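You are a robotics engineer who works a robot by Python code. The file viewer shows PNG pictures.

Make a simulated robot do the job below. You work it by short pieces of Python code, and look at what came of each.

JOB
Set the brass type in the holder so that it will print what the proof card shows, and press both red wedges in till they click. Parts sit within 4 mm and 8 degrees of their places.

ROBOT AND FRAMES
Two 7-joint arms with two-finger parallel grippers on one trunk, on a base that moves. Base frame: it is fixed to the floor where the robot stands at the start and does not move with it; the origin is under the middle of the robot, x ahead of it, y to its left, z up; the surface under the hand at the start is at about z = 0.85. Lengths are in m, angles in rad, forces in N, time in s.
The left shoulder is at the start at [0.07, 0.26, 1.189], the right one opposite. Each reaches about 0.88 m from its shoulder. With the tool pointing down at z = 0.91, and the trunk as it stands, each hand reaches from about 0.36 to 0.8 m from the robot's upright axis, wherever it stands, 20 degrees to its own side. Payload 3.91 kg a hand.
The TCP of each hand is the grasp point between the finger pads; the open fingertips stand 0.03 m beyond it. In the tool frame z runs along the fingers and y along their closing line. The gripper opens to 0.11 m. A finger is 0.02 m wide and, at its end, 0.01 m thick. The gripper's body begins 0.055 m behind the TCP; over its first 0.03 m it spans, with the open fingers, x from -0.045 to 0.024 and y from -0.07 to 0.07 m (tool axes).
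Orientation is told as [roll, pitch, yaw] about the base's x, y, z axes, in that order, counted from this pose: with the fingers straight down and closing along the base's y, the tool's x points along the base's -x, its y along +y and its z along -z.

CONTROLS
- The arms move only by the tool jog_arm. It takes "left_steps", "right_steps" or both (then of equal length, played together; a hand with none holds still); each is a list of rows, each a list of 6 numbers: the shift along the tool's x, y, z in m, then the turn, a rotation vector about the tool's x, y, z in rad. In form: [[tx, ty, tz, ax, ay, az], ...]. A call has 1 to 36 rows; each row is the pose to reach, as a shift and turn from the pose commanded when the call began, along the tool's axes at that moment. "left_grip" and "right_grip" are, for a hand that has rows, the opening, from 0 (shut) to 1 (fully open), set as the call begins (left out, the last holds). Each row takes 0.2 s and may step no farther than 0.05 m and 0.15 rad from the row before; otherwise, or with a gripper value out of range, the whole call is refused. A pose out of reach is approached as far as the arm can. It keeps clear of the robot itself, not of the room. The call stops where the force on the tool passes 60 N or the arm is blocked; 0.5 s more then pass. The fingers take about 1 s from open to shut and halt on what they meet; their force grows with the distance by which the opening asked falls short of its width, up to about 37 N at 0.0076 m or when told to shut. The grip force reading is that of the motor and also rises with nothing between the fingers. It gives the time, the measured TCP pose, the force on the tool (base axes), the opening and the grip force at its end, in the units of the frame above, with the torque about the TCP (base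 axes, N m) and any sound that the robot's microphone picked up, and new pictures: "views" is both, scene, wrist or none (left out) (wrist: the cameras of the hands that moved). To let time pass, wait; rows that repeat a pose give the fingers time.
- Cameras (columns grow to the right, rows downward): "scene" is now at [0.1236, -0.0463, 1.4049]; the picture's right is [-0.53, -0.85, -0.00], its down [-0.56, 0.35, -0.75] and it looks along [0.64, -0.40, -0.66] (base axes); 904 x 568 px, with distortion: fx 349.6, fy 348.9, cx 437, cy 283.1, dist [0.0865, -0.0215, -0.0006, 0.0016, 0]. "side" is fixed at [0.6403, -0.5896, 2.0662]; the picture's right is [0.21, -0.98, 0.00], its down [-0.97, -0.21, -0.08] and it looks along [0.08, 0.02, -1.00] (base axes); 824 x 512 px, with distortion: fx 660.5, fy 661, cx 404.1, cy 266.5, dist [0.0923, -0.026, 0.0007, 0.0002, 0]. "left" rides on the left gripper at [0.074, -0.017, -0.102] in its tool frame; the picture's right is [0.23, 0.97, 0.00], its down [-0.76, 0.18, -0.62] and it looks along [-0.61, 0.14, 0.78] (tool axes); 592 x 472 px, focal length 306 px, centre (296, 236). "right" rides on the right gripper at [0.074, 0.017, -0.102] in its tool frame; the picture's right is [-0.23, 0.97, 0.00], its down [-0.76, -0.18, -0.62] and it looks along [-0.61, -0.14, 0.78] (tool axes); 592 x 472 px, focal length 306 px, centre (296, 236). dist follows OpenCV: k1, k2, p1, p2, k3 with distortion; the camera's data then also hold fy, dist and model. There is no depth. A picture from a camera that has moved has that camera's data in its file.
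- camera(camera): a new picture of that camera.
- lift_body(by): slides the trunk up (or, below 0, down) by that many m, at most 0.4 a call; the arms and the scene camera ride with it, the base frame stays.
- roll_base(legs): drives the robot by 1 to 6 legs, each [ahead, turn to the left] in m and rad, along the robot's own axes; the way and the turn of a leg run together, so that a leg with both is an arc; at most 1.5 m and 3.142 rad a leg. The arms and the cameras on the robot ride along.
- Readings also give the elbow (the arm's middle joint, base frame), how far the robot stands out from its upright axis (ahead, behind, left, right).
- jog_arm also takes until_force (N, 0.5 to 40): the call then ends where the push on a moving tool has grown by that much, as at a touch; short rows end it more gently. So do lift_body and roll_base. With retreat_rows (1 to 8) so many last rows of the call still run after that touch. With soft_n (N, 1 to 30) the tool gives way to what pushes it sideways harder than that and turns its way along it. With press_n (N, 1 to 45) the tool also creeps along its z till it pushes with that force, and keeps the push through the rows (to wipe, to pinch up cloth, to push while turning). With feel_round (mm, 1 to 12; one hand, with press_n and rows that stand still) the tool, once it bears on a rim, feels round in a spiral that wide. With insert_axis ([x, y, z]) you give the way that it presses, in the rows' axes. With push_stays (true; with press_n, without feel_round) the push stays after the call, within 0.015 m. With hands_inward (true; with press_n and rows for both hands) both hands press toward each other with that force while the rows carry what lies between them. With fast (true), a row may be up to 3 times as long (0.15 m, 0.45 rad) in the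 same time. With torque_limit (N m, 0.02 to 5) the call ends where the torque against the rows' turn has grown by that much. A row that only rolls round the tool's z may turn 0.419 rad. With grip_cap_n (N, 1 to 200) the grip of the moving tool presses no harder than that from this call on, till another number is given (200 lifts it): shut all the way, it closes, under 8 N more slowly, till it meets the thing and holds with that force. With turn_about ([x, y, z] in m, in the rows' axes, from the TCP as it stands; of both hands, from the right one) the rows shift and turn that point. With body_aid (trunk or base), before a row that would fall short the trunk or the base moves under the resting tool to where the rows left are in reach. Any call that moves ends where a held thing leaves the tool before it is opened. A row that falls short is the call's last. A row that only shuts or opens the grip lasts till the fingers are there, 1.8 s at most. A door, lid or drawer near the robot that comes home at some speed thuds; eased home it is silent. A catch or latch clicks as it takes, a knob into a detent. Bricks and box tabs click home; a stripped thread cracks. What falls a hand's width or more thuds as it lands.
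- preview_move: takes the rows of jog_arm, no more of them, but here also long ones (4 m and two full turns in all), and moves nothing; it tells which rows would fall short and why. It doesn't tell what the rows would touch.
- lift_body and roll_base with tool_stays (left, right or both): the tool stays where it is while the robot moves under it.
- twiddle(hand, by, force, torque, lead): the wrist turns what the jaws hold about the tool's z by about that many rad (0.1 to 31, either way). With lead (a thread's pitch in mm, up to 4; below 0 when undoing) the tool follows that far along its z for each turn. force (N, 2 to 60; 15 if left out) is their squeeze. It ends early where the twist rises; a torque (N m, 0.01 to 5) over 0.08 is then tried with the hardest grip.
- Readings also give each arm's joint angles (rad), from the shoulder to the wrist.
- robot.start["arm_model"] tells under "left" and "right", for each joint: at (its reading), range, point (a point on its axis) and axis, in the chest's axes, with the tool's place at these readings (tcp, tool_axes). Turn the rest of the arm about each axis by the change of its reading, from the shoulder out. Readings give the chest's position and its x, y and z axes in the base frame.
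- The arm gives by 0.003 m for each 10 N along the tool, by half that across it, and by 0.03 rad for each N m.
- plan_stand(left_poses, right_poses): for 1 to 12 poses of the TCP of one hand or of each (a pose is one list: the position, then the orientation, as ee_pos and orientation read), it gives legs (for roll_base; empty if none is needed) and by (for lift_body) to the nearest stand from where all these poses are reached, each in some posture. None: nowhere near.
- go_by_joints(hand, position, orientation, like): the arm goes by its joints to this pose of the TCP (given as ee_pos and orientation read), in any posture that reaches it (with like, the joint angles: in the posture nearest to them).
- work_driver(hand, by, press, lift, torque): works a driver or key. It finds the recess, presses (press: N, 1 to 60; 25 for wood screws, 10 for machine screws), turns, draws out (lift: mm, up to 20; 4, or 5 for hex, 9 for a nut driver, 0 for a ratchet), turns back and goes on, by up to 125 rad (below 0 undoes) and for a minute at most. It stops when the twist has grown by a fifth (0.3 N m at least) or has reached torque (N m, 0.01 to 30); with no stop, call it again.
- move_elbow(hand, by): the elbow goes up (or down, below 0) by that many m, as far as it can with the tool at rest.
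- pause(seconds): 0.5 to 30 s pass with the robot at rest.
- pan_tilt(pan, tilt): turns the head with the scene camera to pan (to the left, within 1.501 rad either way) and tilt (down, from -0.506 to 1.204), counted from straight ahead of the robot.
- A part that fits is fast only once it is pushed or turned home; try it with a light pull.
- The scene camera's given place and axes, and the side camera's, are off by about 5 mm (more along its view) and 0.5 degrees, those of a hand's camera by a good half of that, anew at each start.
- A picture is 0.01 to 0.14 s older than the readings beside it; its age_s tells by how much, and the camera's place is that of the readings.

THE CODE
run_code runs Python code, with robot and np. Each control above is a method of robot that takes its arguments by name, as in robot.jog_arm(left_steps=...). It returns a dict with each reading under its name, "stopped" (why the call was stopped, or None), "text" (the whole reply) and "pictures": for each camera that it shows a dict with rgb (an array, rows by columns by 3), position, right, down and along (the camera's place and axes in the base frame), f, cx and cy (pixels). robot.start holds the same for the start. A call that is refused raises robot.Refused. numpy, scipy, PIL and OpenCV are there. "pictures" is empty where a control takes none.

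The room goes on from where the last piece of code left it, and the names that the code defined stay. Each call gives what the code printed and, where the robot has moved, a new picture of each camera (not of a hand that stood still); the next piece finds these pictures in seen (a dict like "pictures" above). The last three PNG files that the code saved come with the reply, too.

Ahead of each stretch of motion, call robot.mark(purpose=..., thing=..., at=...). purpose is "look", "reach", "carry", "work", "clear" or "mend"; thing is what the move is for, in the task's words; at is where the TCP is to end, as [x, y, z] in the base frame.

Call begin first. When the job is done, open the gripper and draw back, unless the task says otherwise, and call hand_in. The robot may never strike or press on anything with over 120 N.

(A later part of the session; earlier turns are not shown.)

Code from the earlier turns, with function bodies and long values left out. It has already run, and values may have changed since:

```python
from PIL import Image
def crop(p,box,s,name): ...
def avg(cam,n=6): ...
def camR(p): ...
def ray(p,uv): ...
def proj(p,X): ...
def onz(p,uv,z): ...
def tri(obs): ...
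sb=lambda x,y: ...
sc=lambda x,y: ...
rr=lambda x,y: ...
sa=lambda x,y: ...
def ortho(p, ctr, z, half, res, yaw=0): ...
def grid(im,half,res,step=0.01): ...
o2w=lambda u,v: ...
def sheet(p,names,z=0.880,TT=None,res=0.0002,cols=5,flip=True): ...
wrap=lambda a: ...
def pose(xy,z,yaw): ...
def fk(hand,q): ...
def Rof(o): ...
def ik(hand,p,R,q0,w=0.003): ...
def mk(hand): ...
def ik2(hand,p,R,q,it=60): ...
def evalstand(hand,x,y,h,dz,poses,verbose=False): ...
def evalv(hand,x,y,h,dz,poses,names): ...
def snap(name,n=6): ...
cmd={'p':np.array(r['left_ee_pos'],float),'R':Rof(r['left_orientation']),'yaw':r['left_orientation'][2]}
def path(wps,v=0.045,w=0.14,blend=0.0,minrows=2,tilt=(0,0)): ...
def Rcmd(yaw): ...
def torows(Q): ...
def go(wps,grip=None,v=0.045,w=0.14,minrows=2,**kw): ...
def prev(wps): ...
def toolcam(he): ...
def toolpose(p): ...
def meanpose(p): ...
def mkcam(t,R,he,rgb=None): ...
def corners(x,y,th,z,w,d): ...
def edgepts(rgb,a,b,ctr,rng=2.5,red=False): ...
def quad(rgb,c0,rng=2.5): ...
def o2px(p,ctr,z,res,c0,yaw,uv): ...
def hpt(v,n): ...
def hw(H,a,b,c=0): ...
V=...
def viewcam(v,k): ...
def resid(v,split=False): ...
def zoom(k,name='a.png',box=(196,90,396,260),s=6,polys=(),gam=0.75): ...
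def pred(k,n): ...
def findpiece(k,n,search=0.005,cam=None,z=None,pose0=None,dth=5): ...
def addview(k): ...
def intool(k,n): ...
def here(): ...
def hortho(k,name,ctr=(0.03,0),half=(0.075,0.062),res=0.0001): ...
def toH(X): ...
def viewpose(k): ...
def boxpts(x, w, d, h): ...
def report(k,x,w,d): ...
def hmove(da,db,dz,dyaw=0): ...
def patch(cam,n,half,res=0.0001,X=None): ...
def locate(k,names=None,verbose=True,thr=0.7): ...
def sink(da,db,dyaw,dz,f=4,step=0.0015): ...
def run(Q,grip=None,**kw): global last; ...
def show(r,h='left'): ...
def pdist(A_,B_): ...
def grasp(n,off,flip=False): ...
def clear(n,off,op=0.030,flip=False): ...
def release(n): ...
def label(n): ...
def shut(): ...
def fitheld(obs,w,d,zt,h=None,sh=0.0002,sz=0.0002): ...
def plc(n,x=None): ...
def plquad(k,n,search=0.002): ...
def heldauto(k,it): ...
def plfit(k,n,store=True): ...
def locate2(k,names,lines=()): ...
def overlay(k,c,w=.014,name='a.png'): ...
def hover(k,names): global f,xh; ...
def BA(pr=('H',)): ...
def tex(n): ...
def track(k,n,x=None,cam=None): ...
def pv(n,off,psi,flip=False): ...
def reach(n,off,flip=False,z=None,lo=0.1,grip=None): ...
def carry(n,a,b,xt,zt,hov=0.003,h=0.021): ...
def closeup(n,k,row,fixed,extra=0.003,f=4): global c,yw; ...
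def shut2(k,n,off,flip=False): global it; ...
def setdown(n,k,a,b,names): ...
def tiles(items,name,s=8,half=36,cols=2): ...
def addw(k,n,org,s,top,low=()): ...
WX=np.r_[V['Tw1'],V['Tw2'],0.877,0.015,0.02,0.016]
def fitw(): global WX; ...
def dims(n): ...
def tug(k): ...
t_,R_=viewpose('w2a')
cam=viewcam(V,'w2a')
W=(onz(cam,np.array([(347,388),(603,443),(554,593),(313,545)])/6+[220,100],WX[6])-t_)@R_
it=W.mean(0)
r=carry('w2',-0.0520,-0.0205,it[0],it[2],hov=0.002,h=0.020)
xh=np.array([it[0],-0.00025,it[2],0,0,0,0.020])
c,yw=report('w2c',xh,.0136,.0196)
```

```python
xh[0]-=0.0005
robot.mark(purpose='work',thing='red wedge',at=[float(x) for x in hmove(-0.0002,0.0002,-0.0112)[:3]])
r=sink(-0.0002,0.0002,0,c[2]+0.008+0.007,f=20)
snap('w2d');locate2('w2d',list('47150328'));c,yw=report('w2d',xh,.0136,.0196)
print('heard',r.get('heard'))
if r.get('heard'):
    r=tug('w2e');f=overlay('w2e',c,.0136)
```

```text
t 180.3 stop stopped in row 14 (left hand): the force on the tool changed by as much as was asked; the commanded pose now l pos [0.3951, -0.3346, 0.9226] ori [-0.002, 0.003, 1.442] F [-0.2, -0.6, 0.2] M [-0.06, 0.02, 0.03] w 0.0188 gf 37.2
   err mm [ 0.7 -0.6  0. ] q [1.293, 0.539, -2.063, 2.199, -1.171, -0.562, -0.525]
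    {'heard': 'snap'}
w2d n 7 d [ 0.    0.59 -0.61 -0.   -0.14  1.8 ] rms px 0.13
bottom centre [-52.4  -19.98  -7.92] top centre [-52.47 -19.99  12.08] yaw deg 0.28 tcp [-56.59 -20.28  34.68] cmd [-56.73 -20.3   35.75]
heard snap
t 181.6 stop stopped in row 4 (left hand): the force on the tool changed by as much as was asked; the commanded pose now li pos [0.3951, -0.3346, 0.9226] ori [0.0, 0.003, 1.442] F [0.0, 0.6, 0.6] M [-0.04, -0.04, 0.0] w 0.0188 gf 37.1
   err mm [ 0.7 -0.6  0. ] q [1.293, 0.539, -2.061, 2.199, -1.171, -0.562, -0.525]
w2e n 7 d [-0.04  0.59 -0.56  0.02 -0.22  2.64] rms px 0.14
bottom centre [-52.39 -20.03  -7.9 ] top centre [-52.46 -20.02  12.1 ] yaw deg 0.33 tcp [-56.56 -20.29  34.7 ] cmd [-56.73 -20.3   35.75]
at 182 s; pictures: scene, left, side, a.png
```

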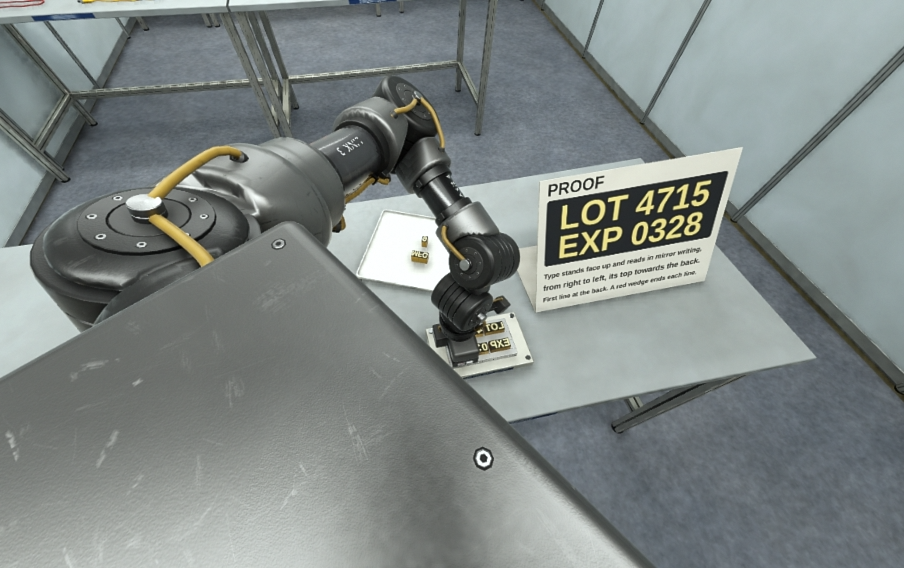

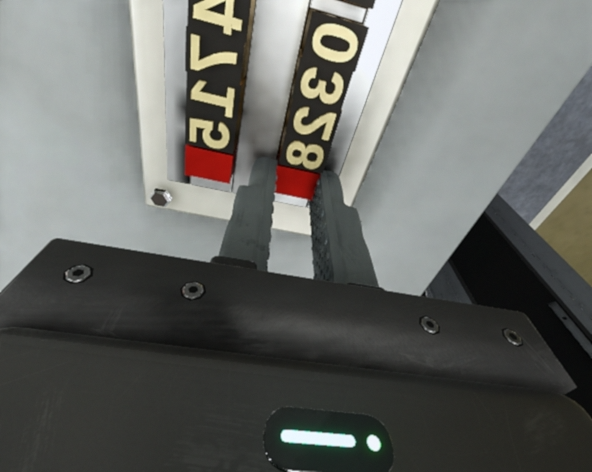

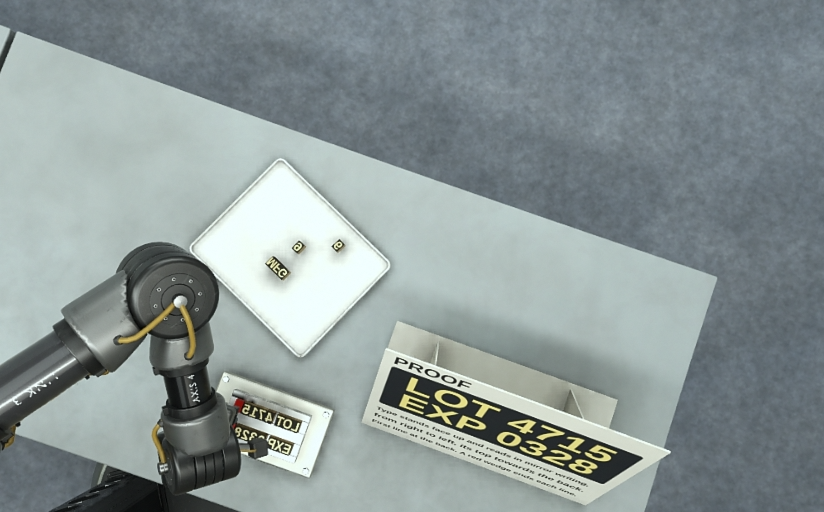

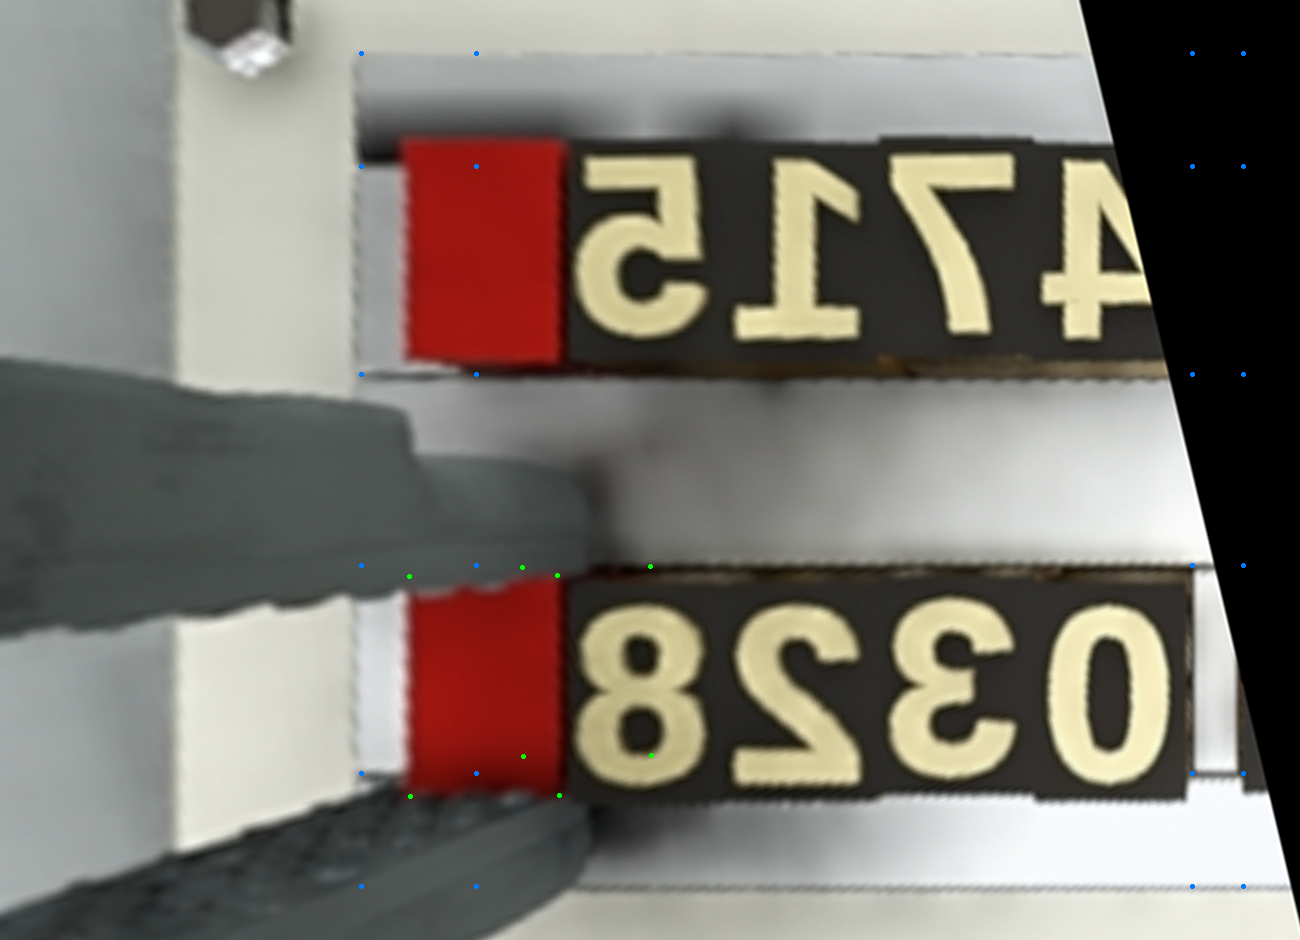

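```python
r=release('red wedge');assert r['left_grip_width']>0.025
robot.mark(purpose='clear',thing='holder',at=[0.41,-0.40,1.04])
r=run([hmove(0,0,d) for d in (0.006,0.016,0.03)])
r=go([[0.41,-0.40,1.04,cmd['yaw']]],grip=0.11,v=0.03)
snap('fin');locate2('fin',['LOT','EXP']+list('47150328'))
for n in ['LOT','EXP']+list('47150328'):plfit('fin',n,False)
im=ortho(viewcam(V,'fin'),V['H'][:2],V['H'][2]+0.013,(0.08,0.05),0.00013,V['H'][3])
Image.fromarray(im).save('a.png');Image.fromarray(im[:,::-1]).save('b.png')
```

```text
t 182.3 stop None pos [0.3951, -0.3348, 0.9226] ori [0.0, 0.003, 1.442] F [-0.9, -0.3, -0.3] M [0.0, -0.01, -0.04] w 0.0289 gf 0.0
   err mm [ 0.7 -0.8  0. ] q [1.293, 0.539, -2.061, 2.197, -1.171, -0.562, -0.525]
    {'left_mean force': [0.22, 0.27, 0.0]}
t 183.4 stop None pos [0.3952, -0.3334, 0.9509] ori [0.0, 0.003, 1.442] F [-0.5, 0.3, -0.9] M [-0.01, -0.01, 0.01] w 0.0289 gf 0.0
   err mm [ 0.8  0.6 -1.7] q [1.361, 0.538, -2.047, 2.285, -1.225, -0.517, -0.429]
t 185.1 stop None pos [0.4102, -0.4, 1.0376] ori [-0.002, 0.002, 1.436] F [-0.2, 0.2, 0.5] M [0.02, -0.01, 0.03] w 0.1099 gf 0.0
   err mm [ 0.2  0.  -2.4] q [1.644, 0.515, -2.0, 2.25, -1.22, -0.194, -0.45]
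fin n 14 d [ 0.05 -0.1   0.79 -0.06 -0.06  0.29] rms px 0.08
fin LOT [37.79 19.71 12.8   4.32] [0.98, 0.98, 0.99]
fin EXP [ 37.76 -19.86  12.79  -8.39] [0.97, 0.98, 0.97]
fin 4 [ 4.7  19.53 12.8   0.  ] [0.96]
fin 7 [-9.3  20.04 12.8   0.  ] [0.96]
fin 1 [-23.4   19.49  12.8    0.  ] [0.97]
fin 5 [-37.2   19.86  12.8    0.  ] [0.95]
fin 0 [  4.7  -20.45  12.8    0.  ] [0.97]
fin 3 [ -9.3  -19.91  12.8    0.  ] [0.95]
fin 2 [-23.3 -20.5  12.8   0. ] [0.94]
fin 8 [-37.3  -20.58  12.8    0.  ] [0.95]
at 185 s; pictures: scene, left, side, a.png, b.png
```

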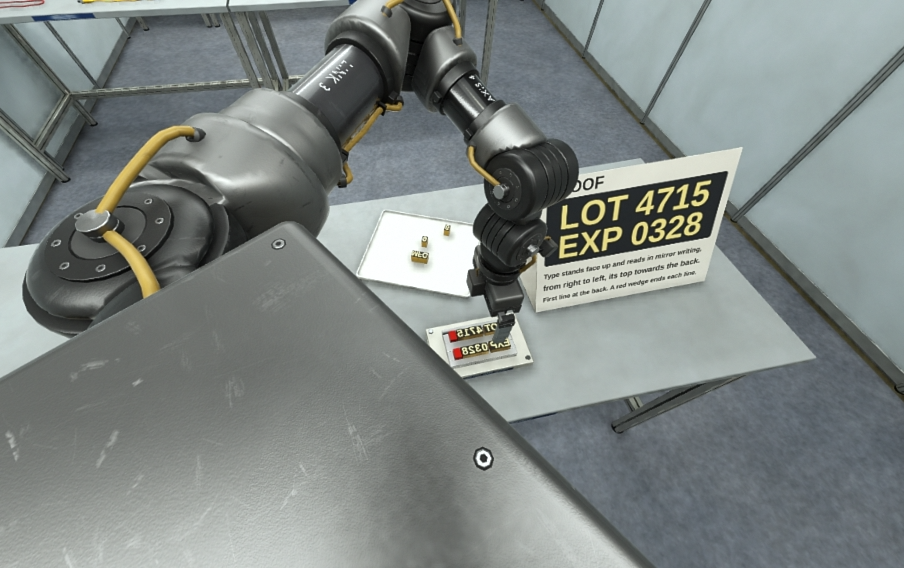

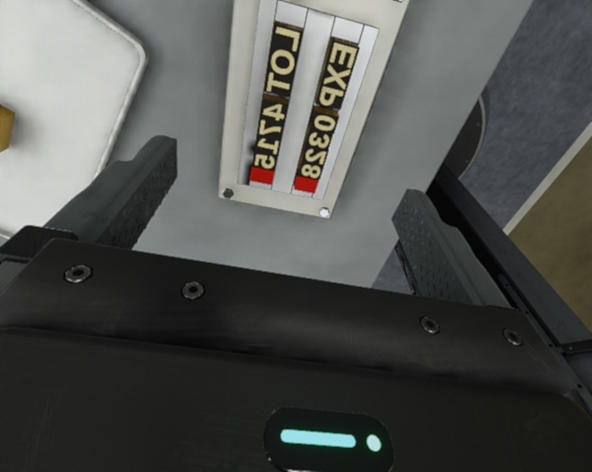

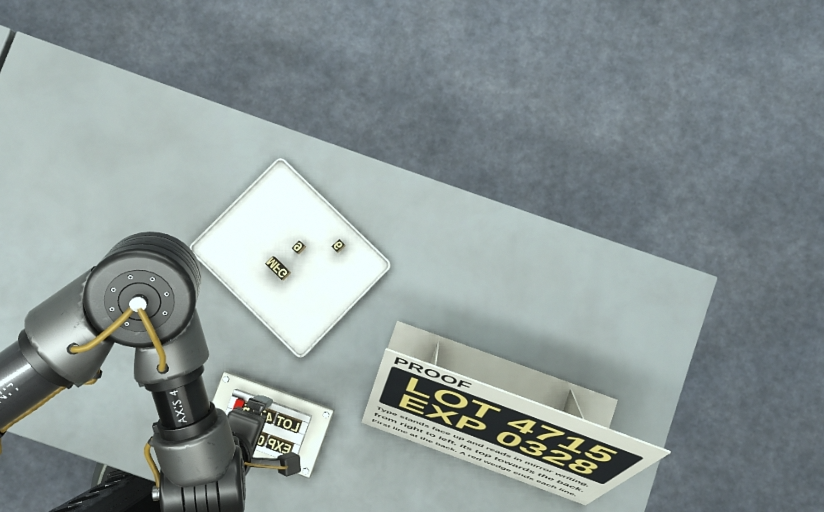

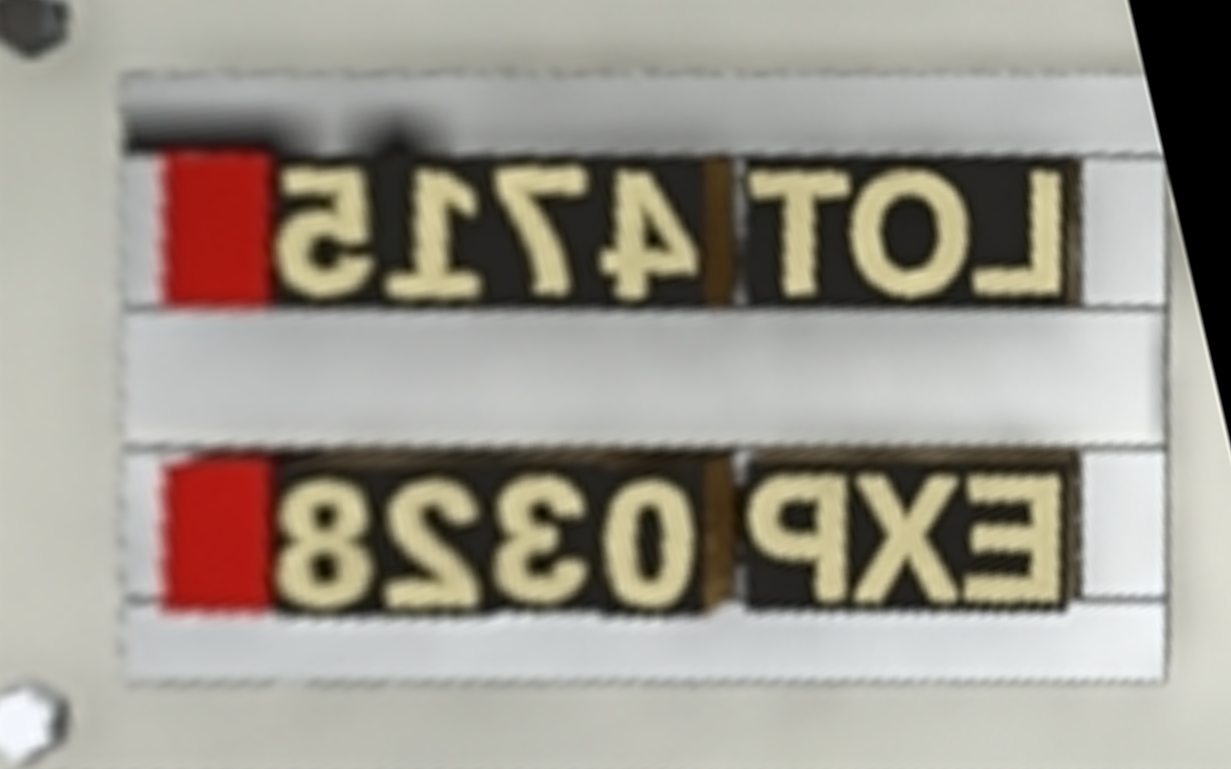

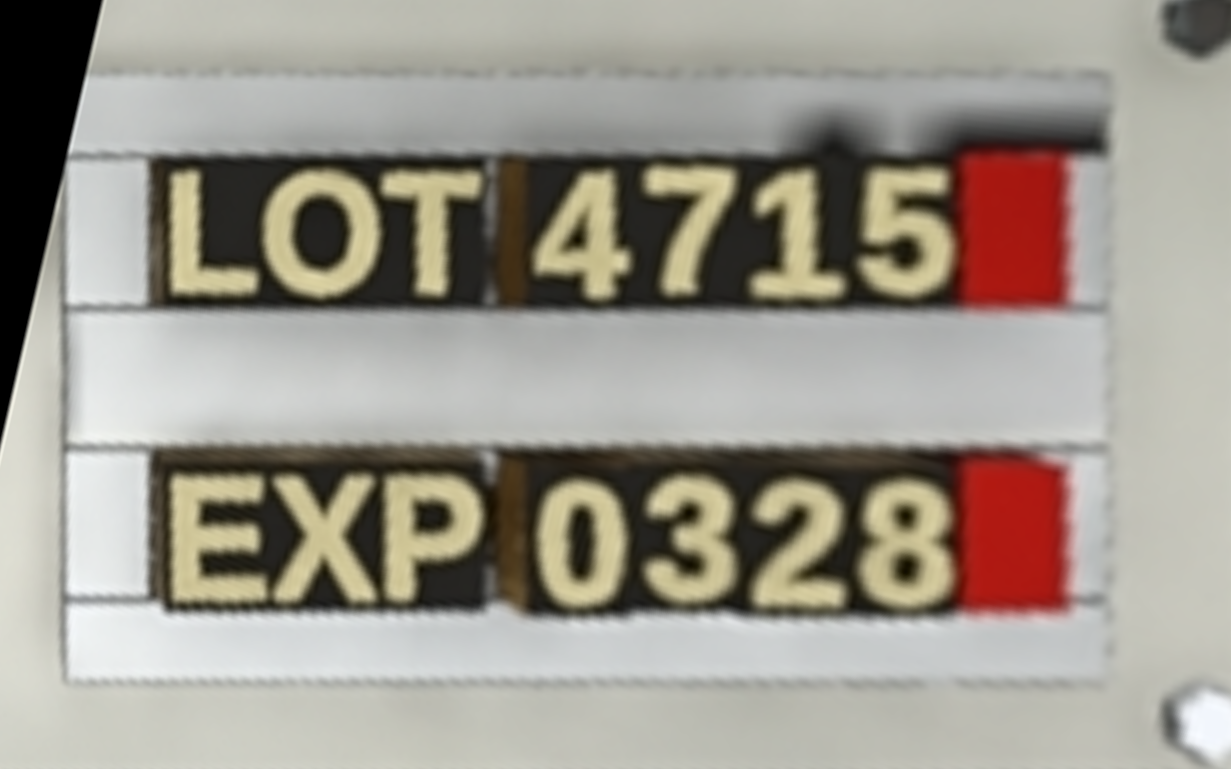

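Request:
hand_in()

```text
Handed in.
```

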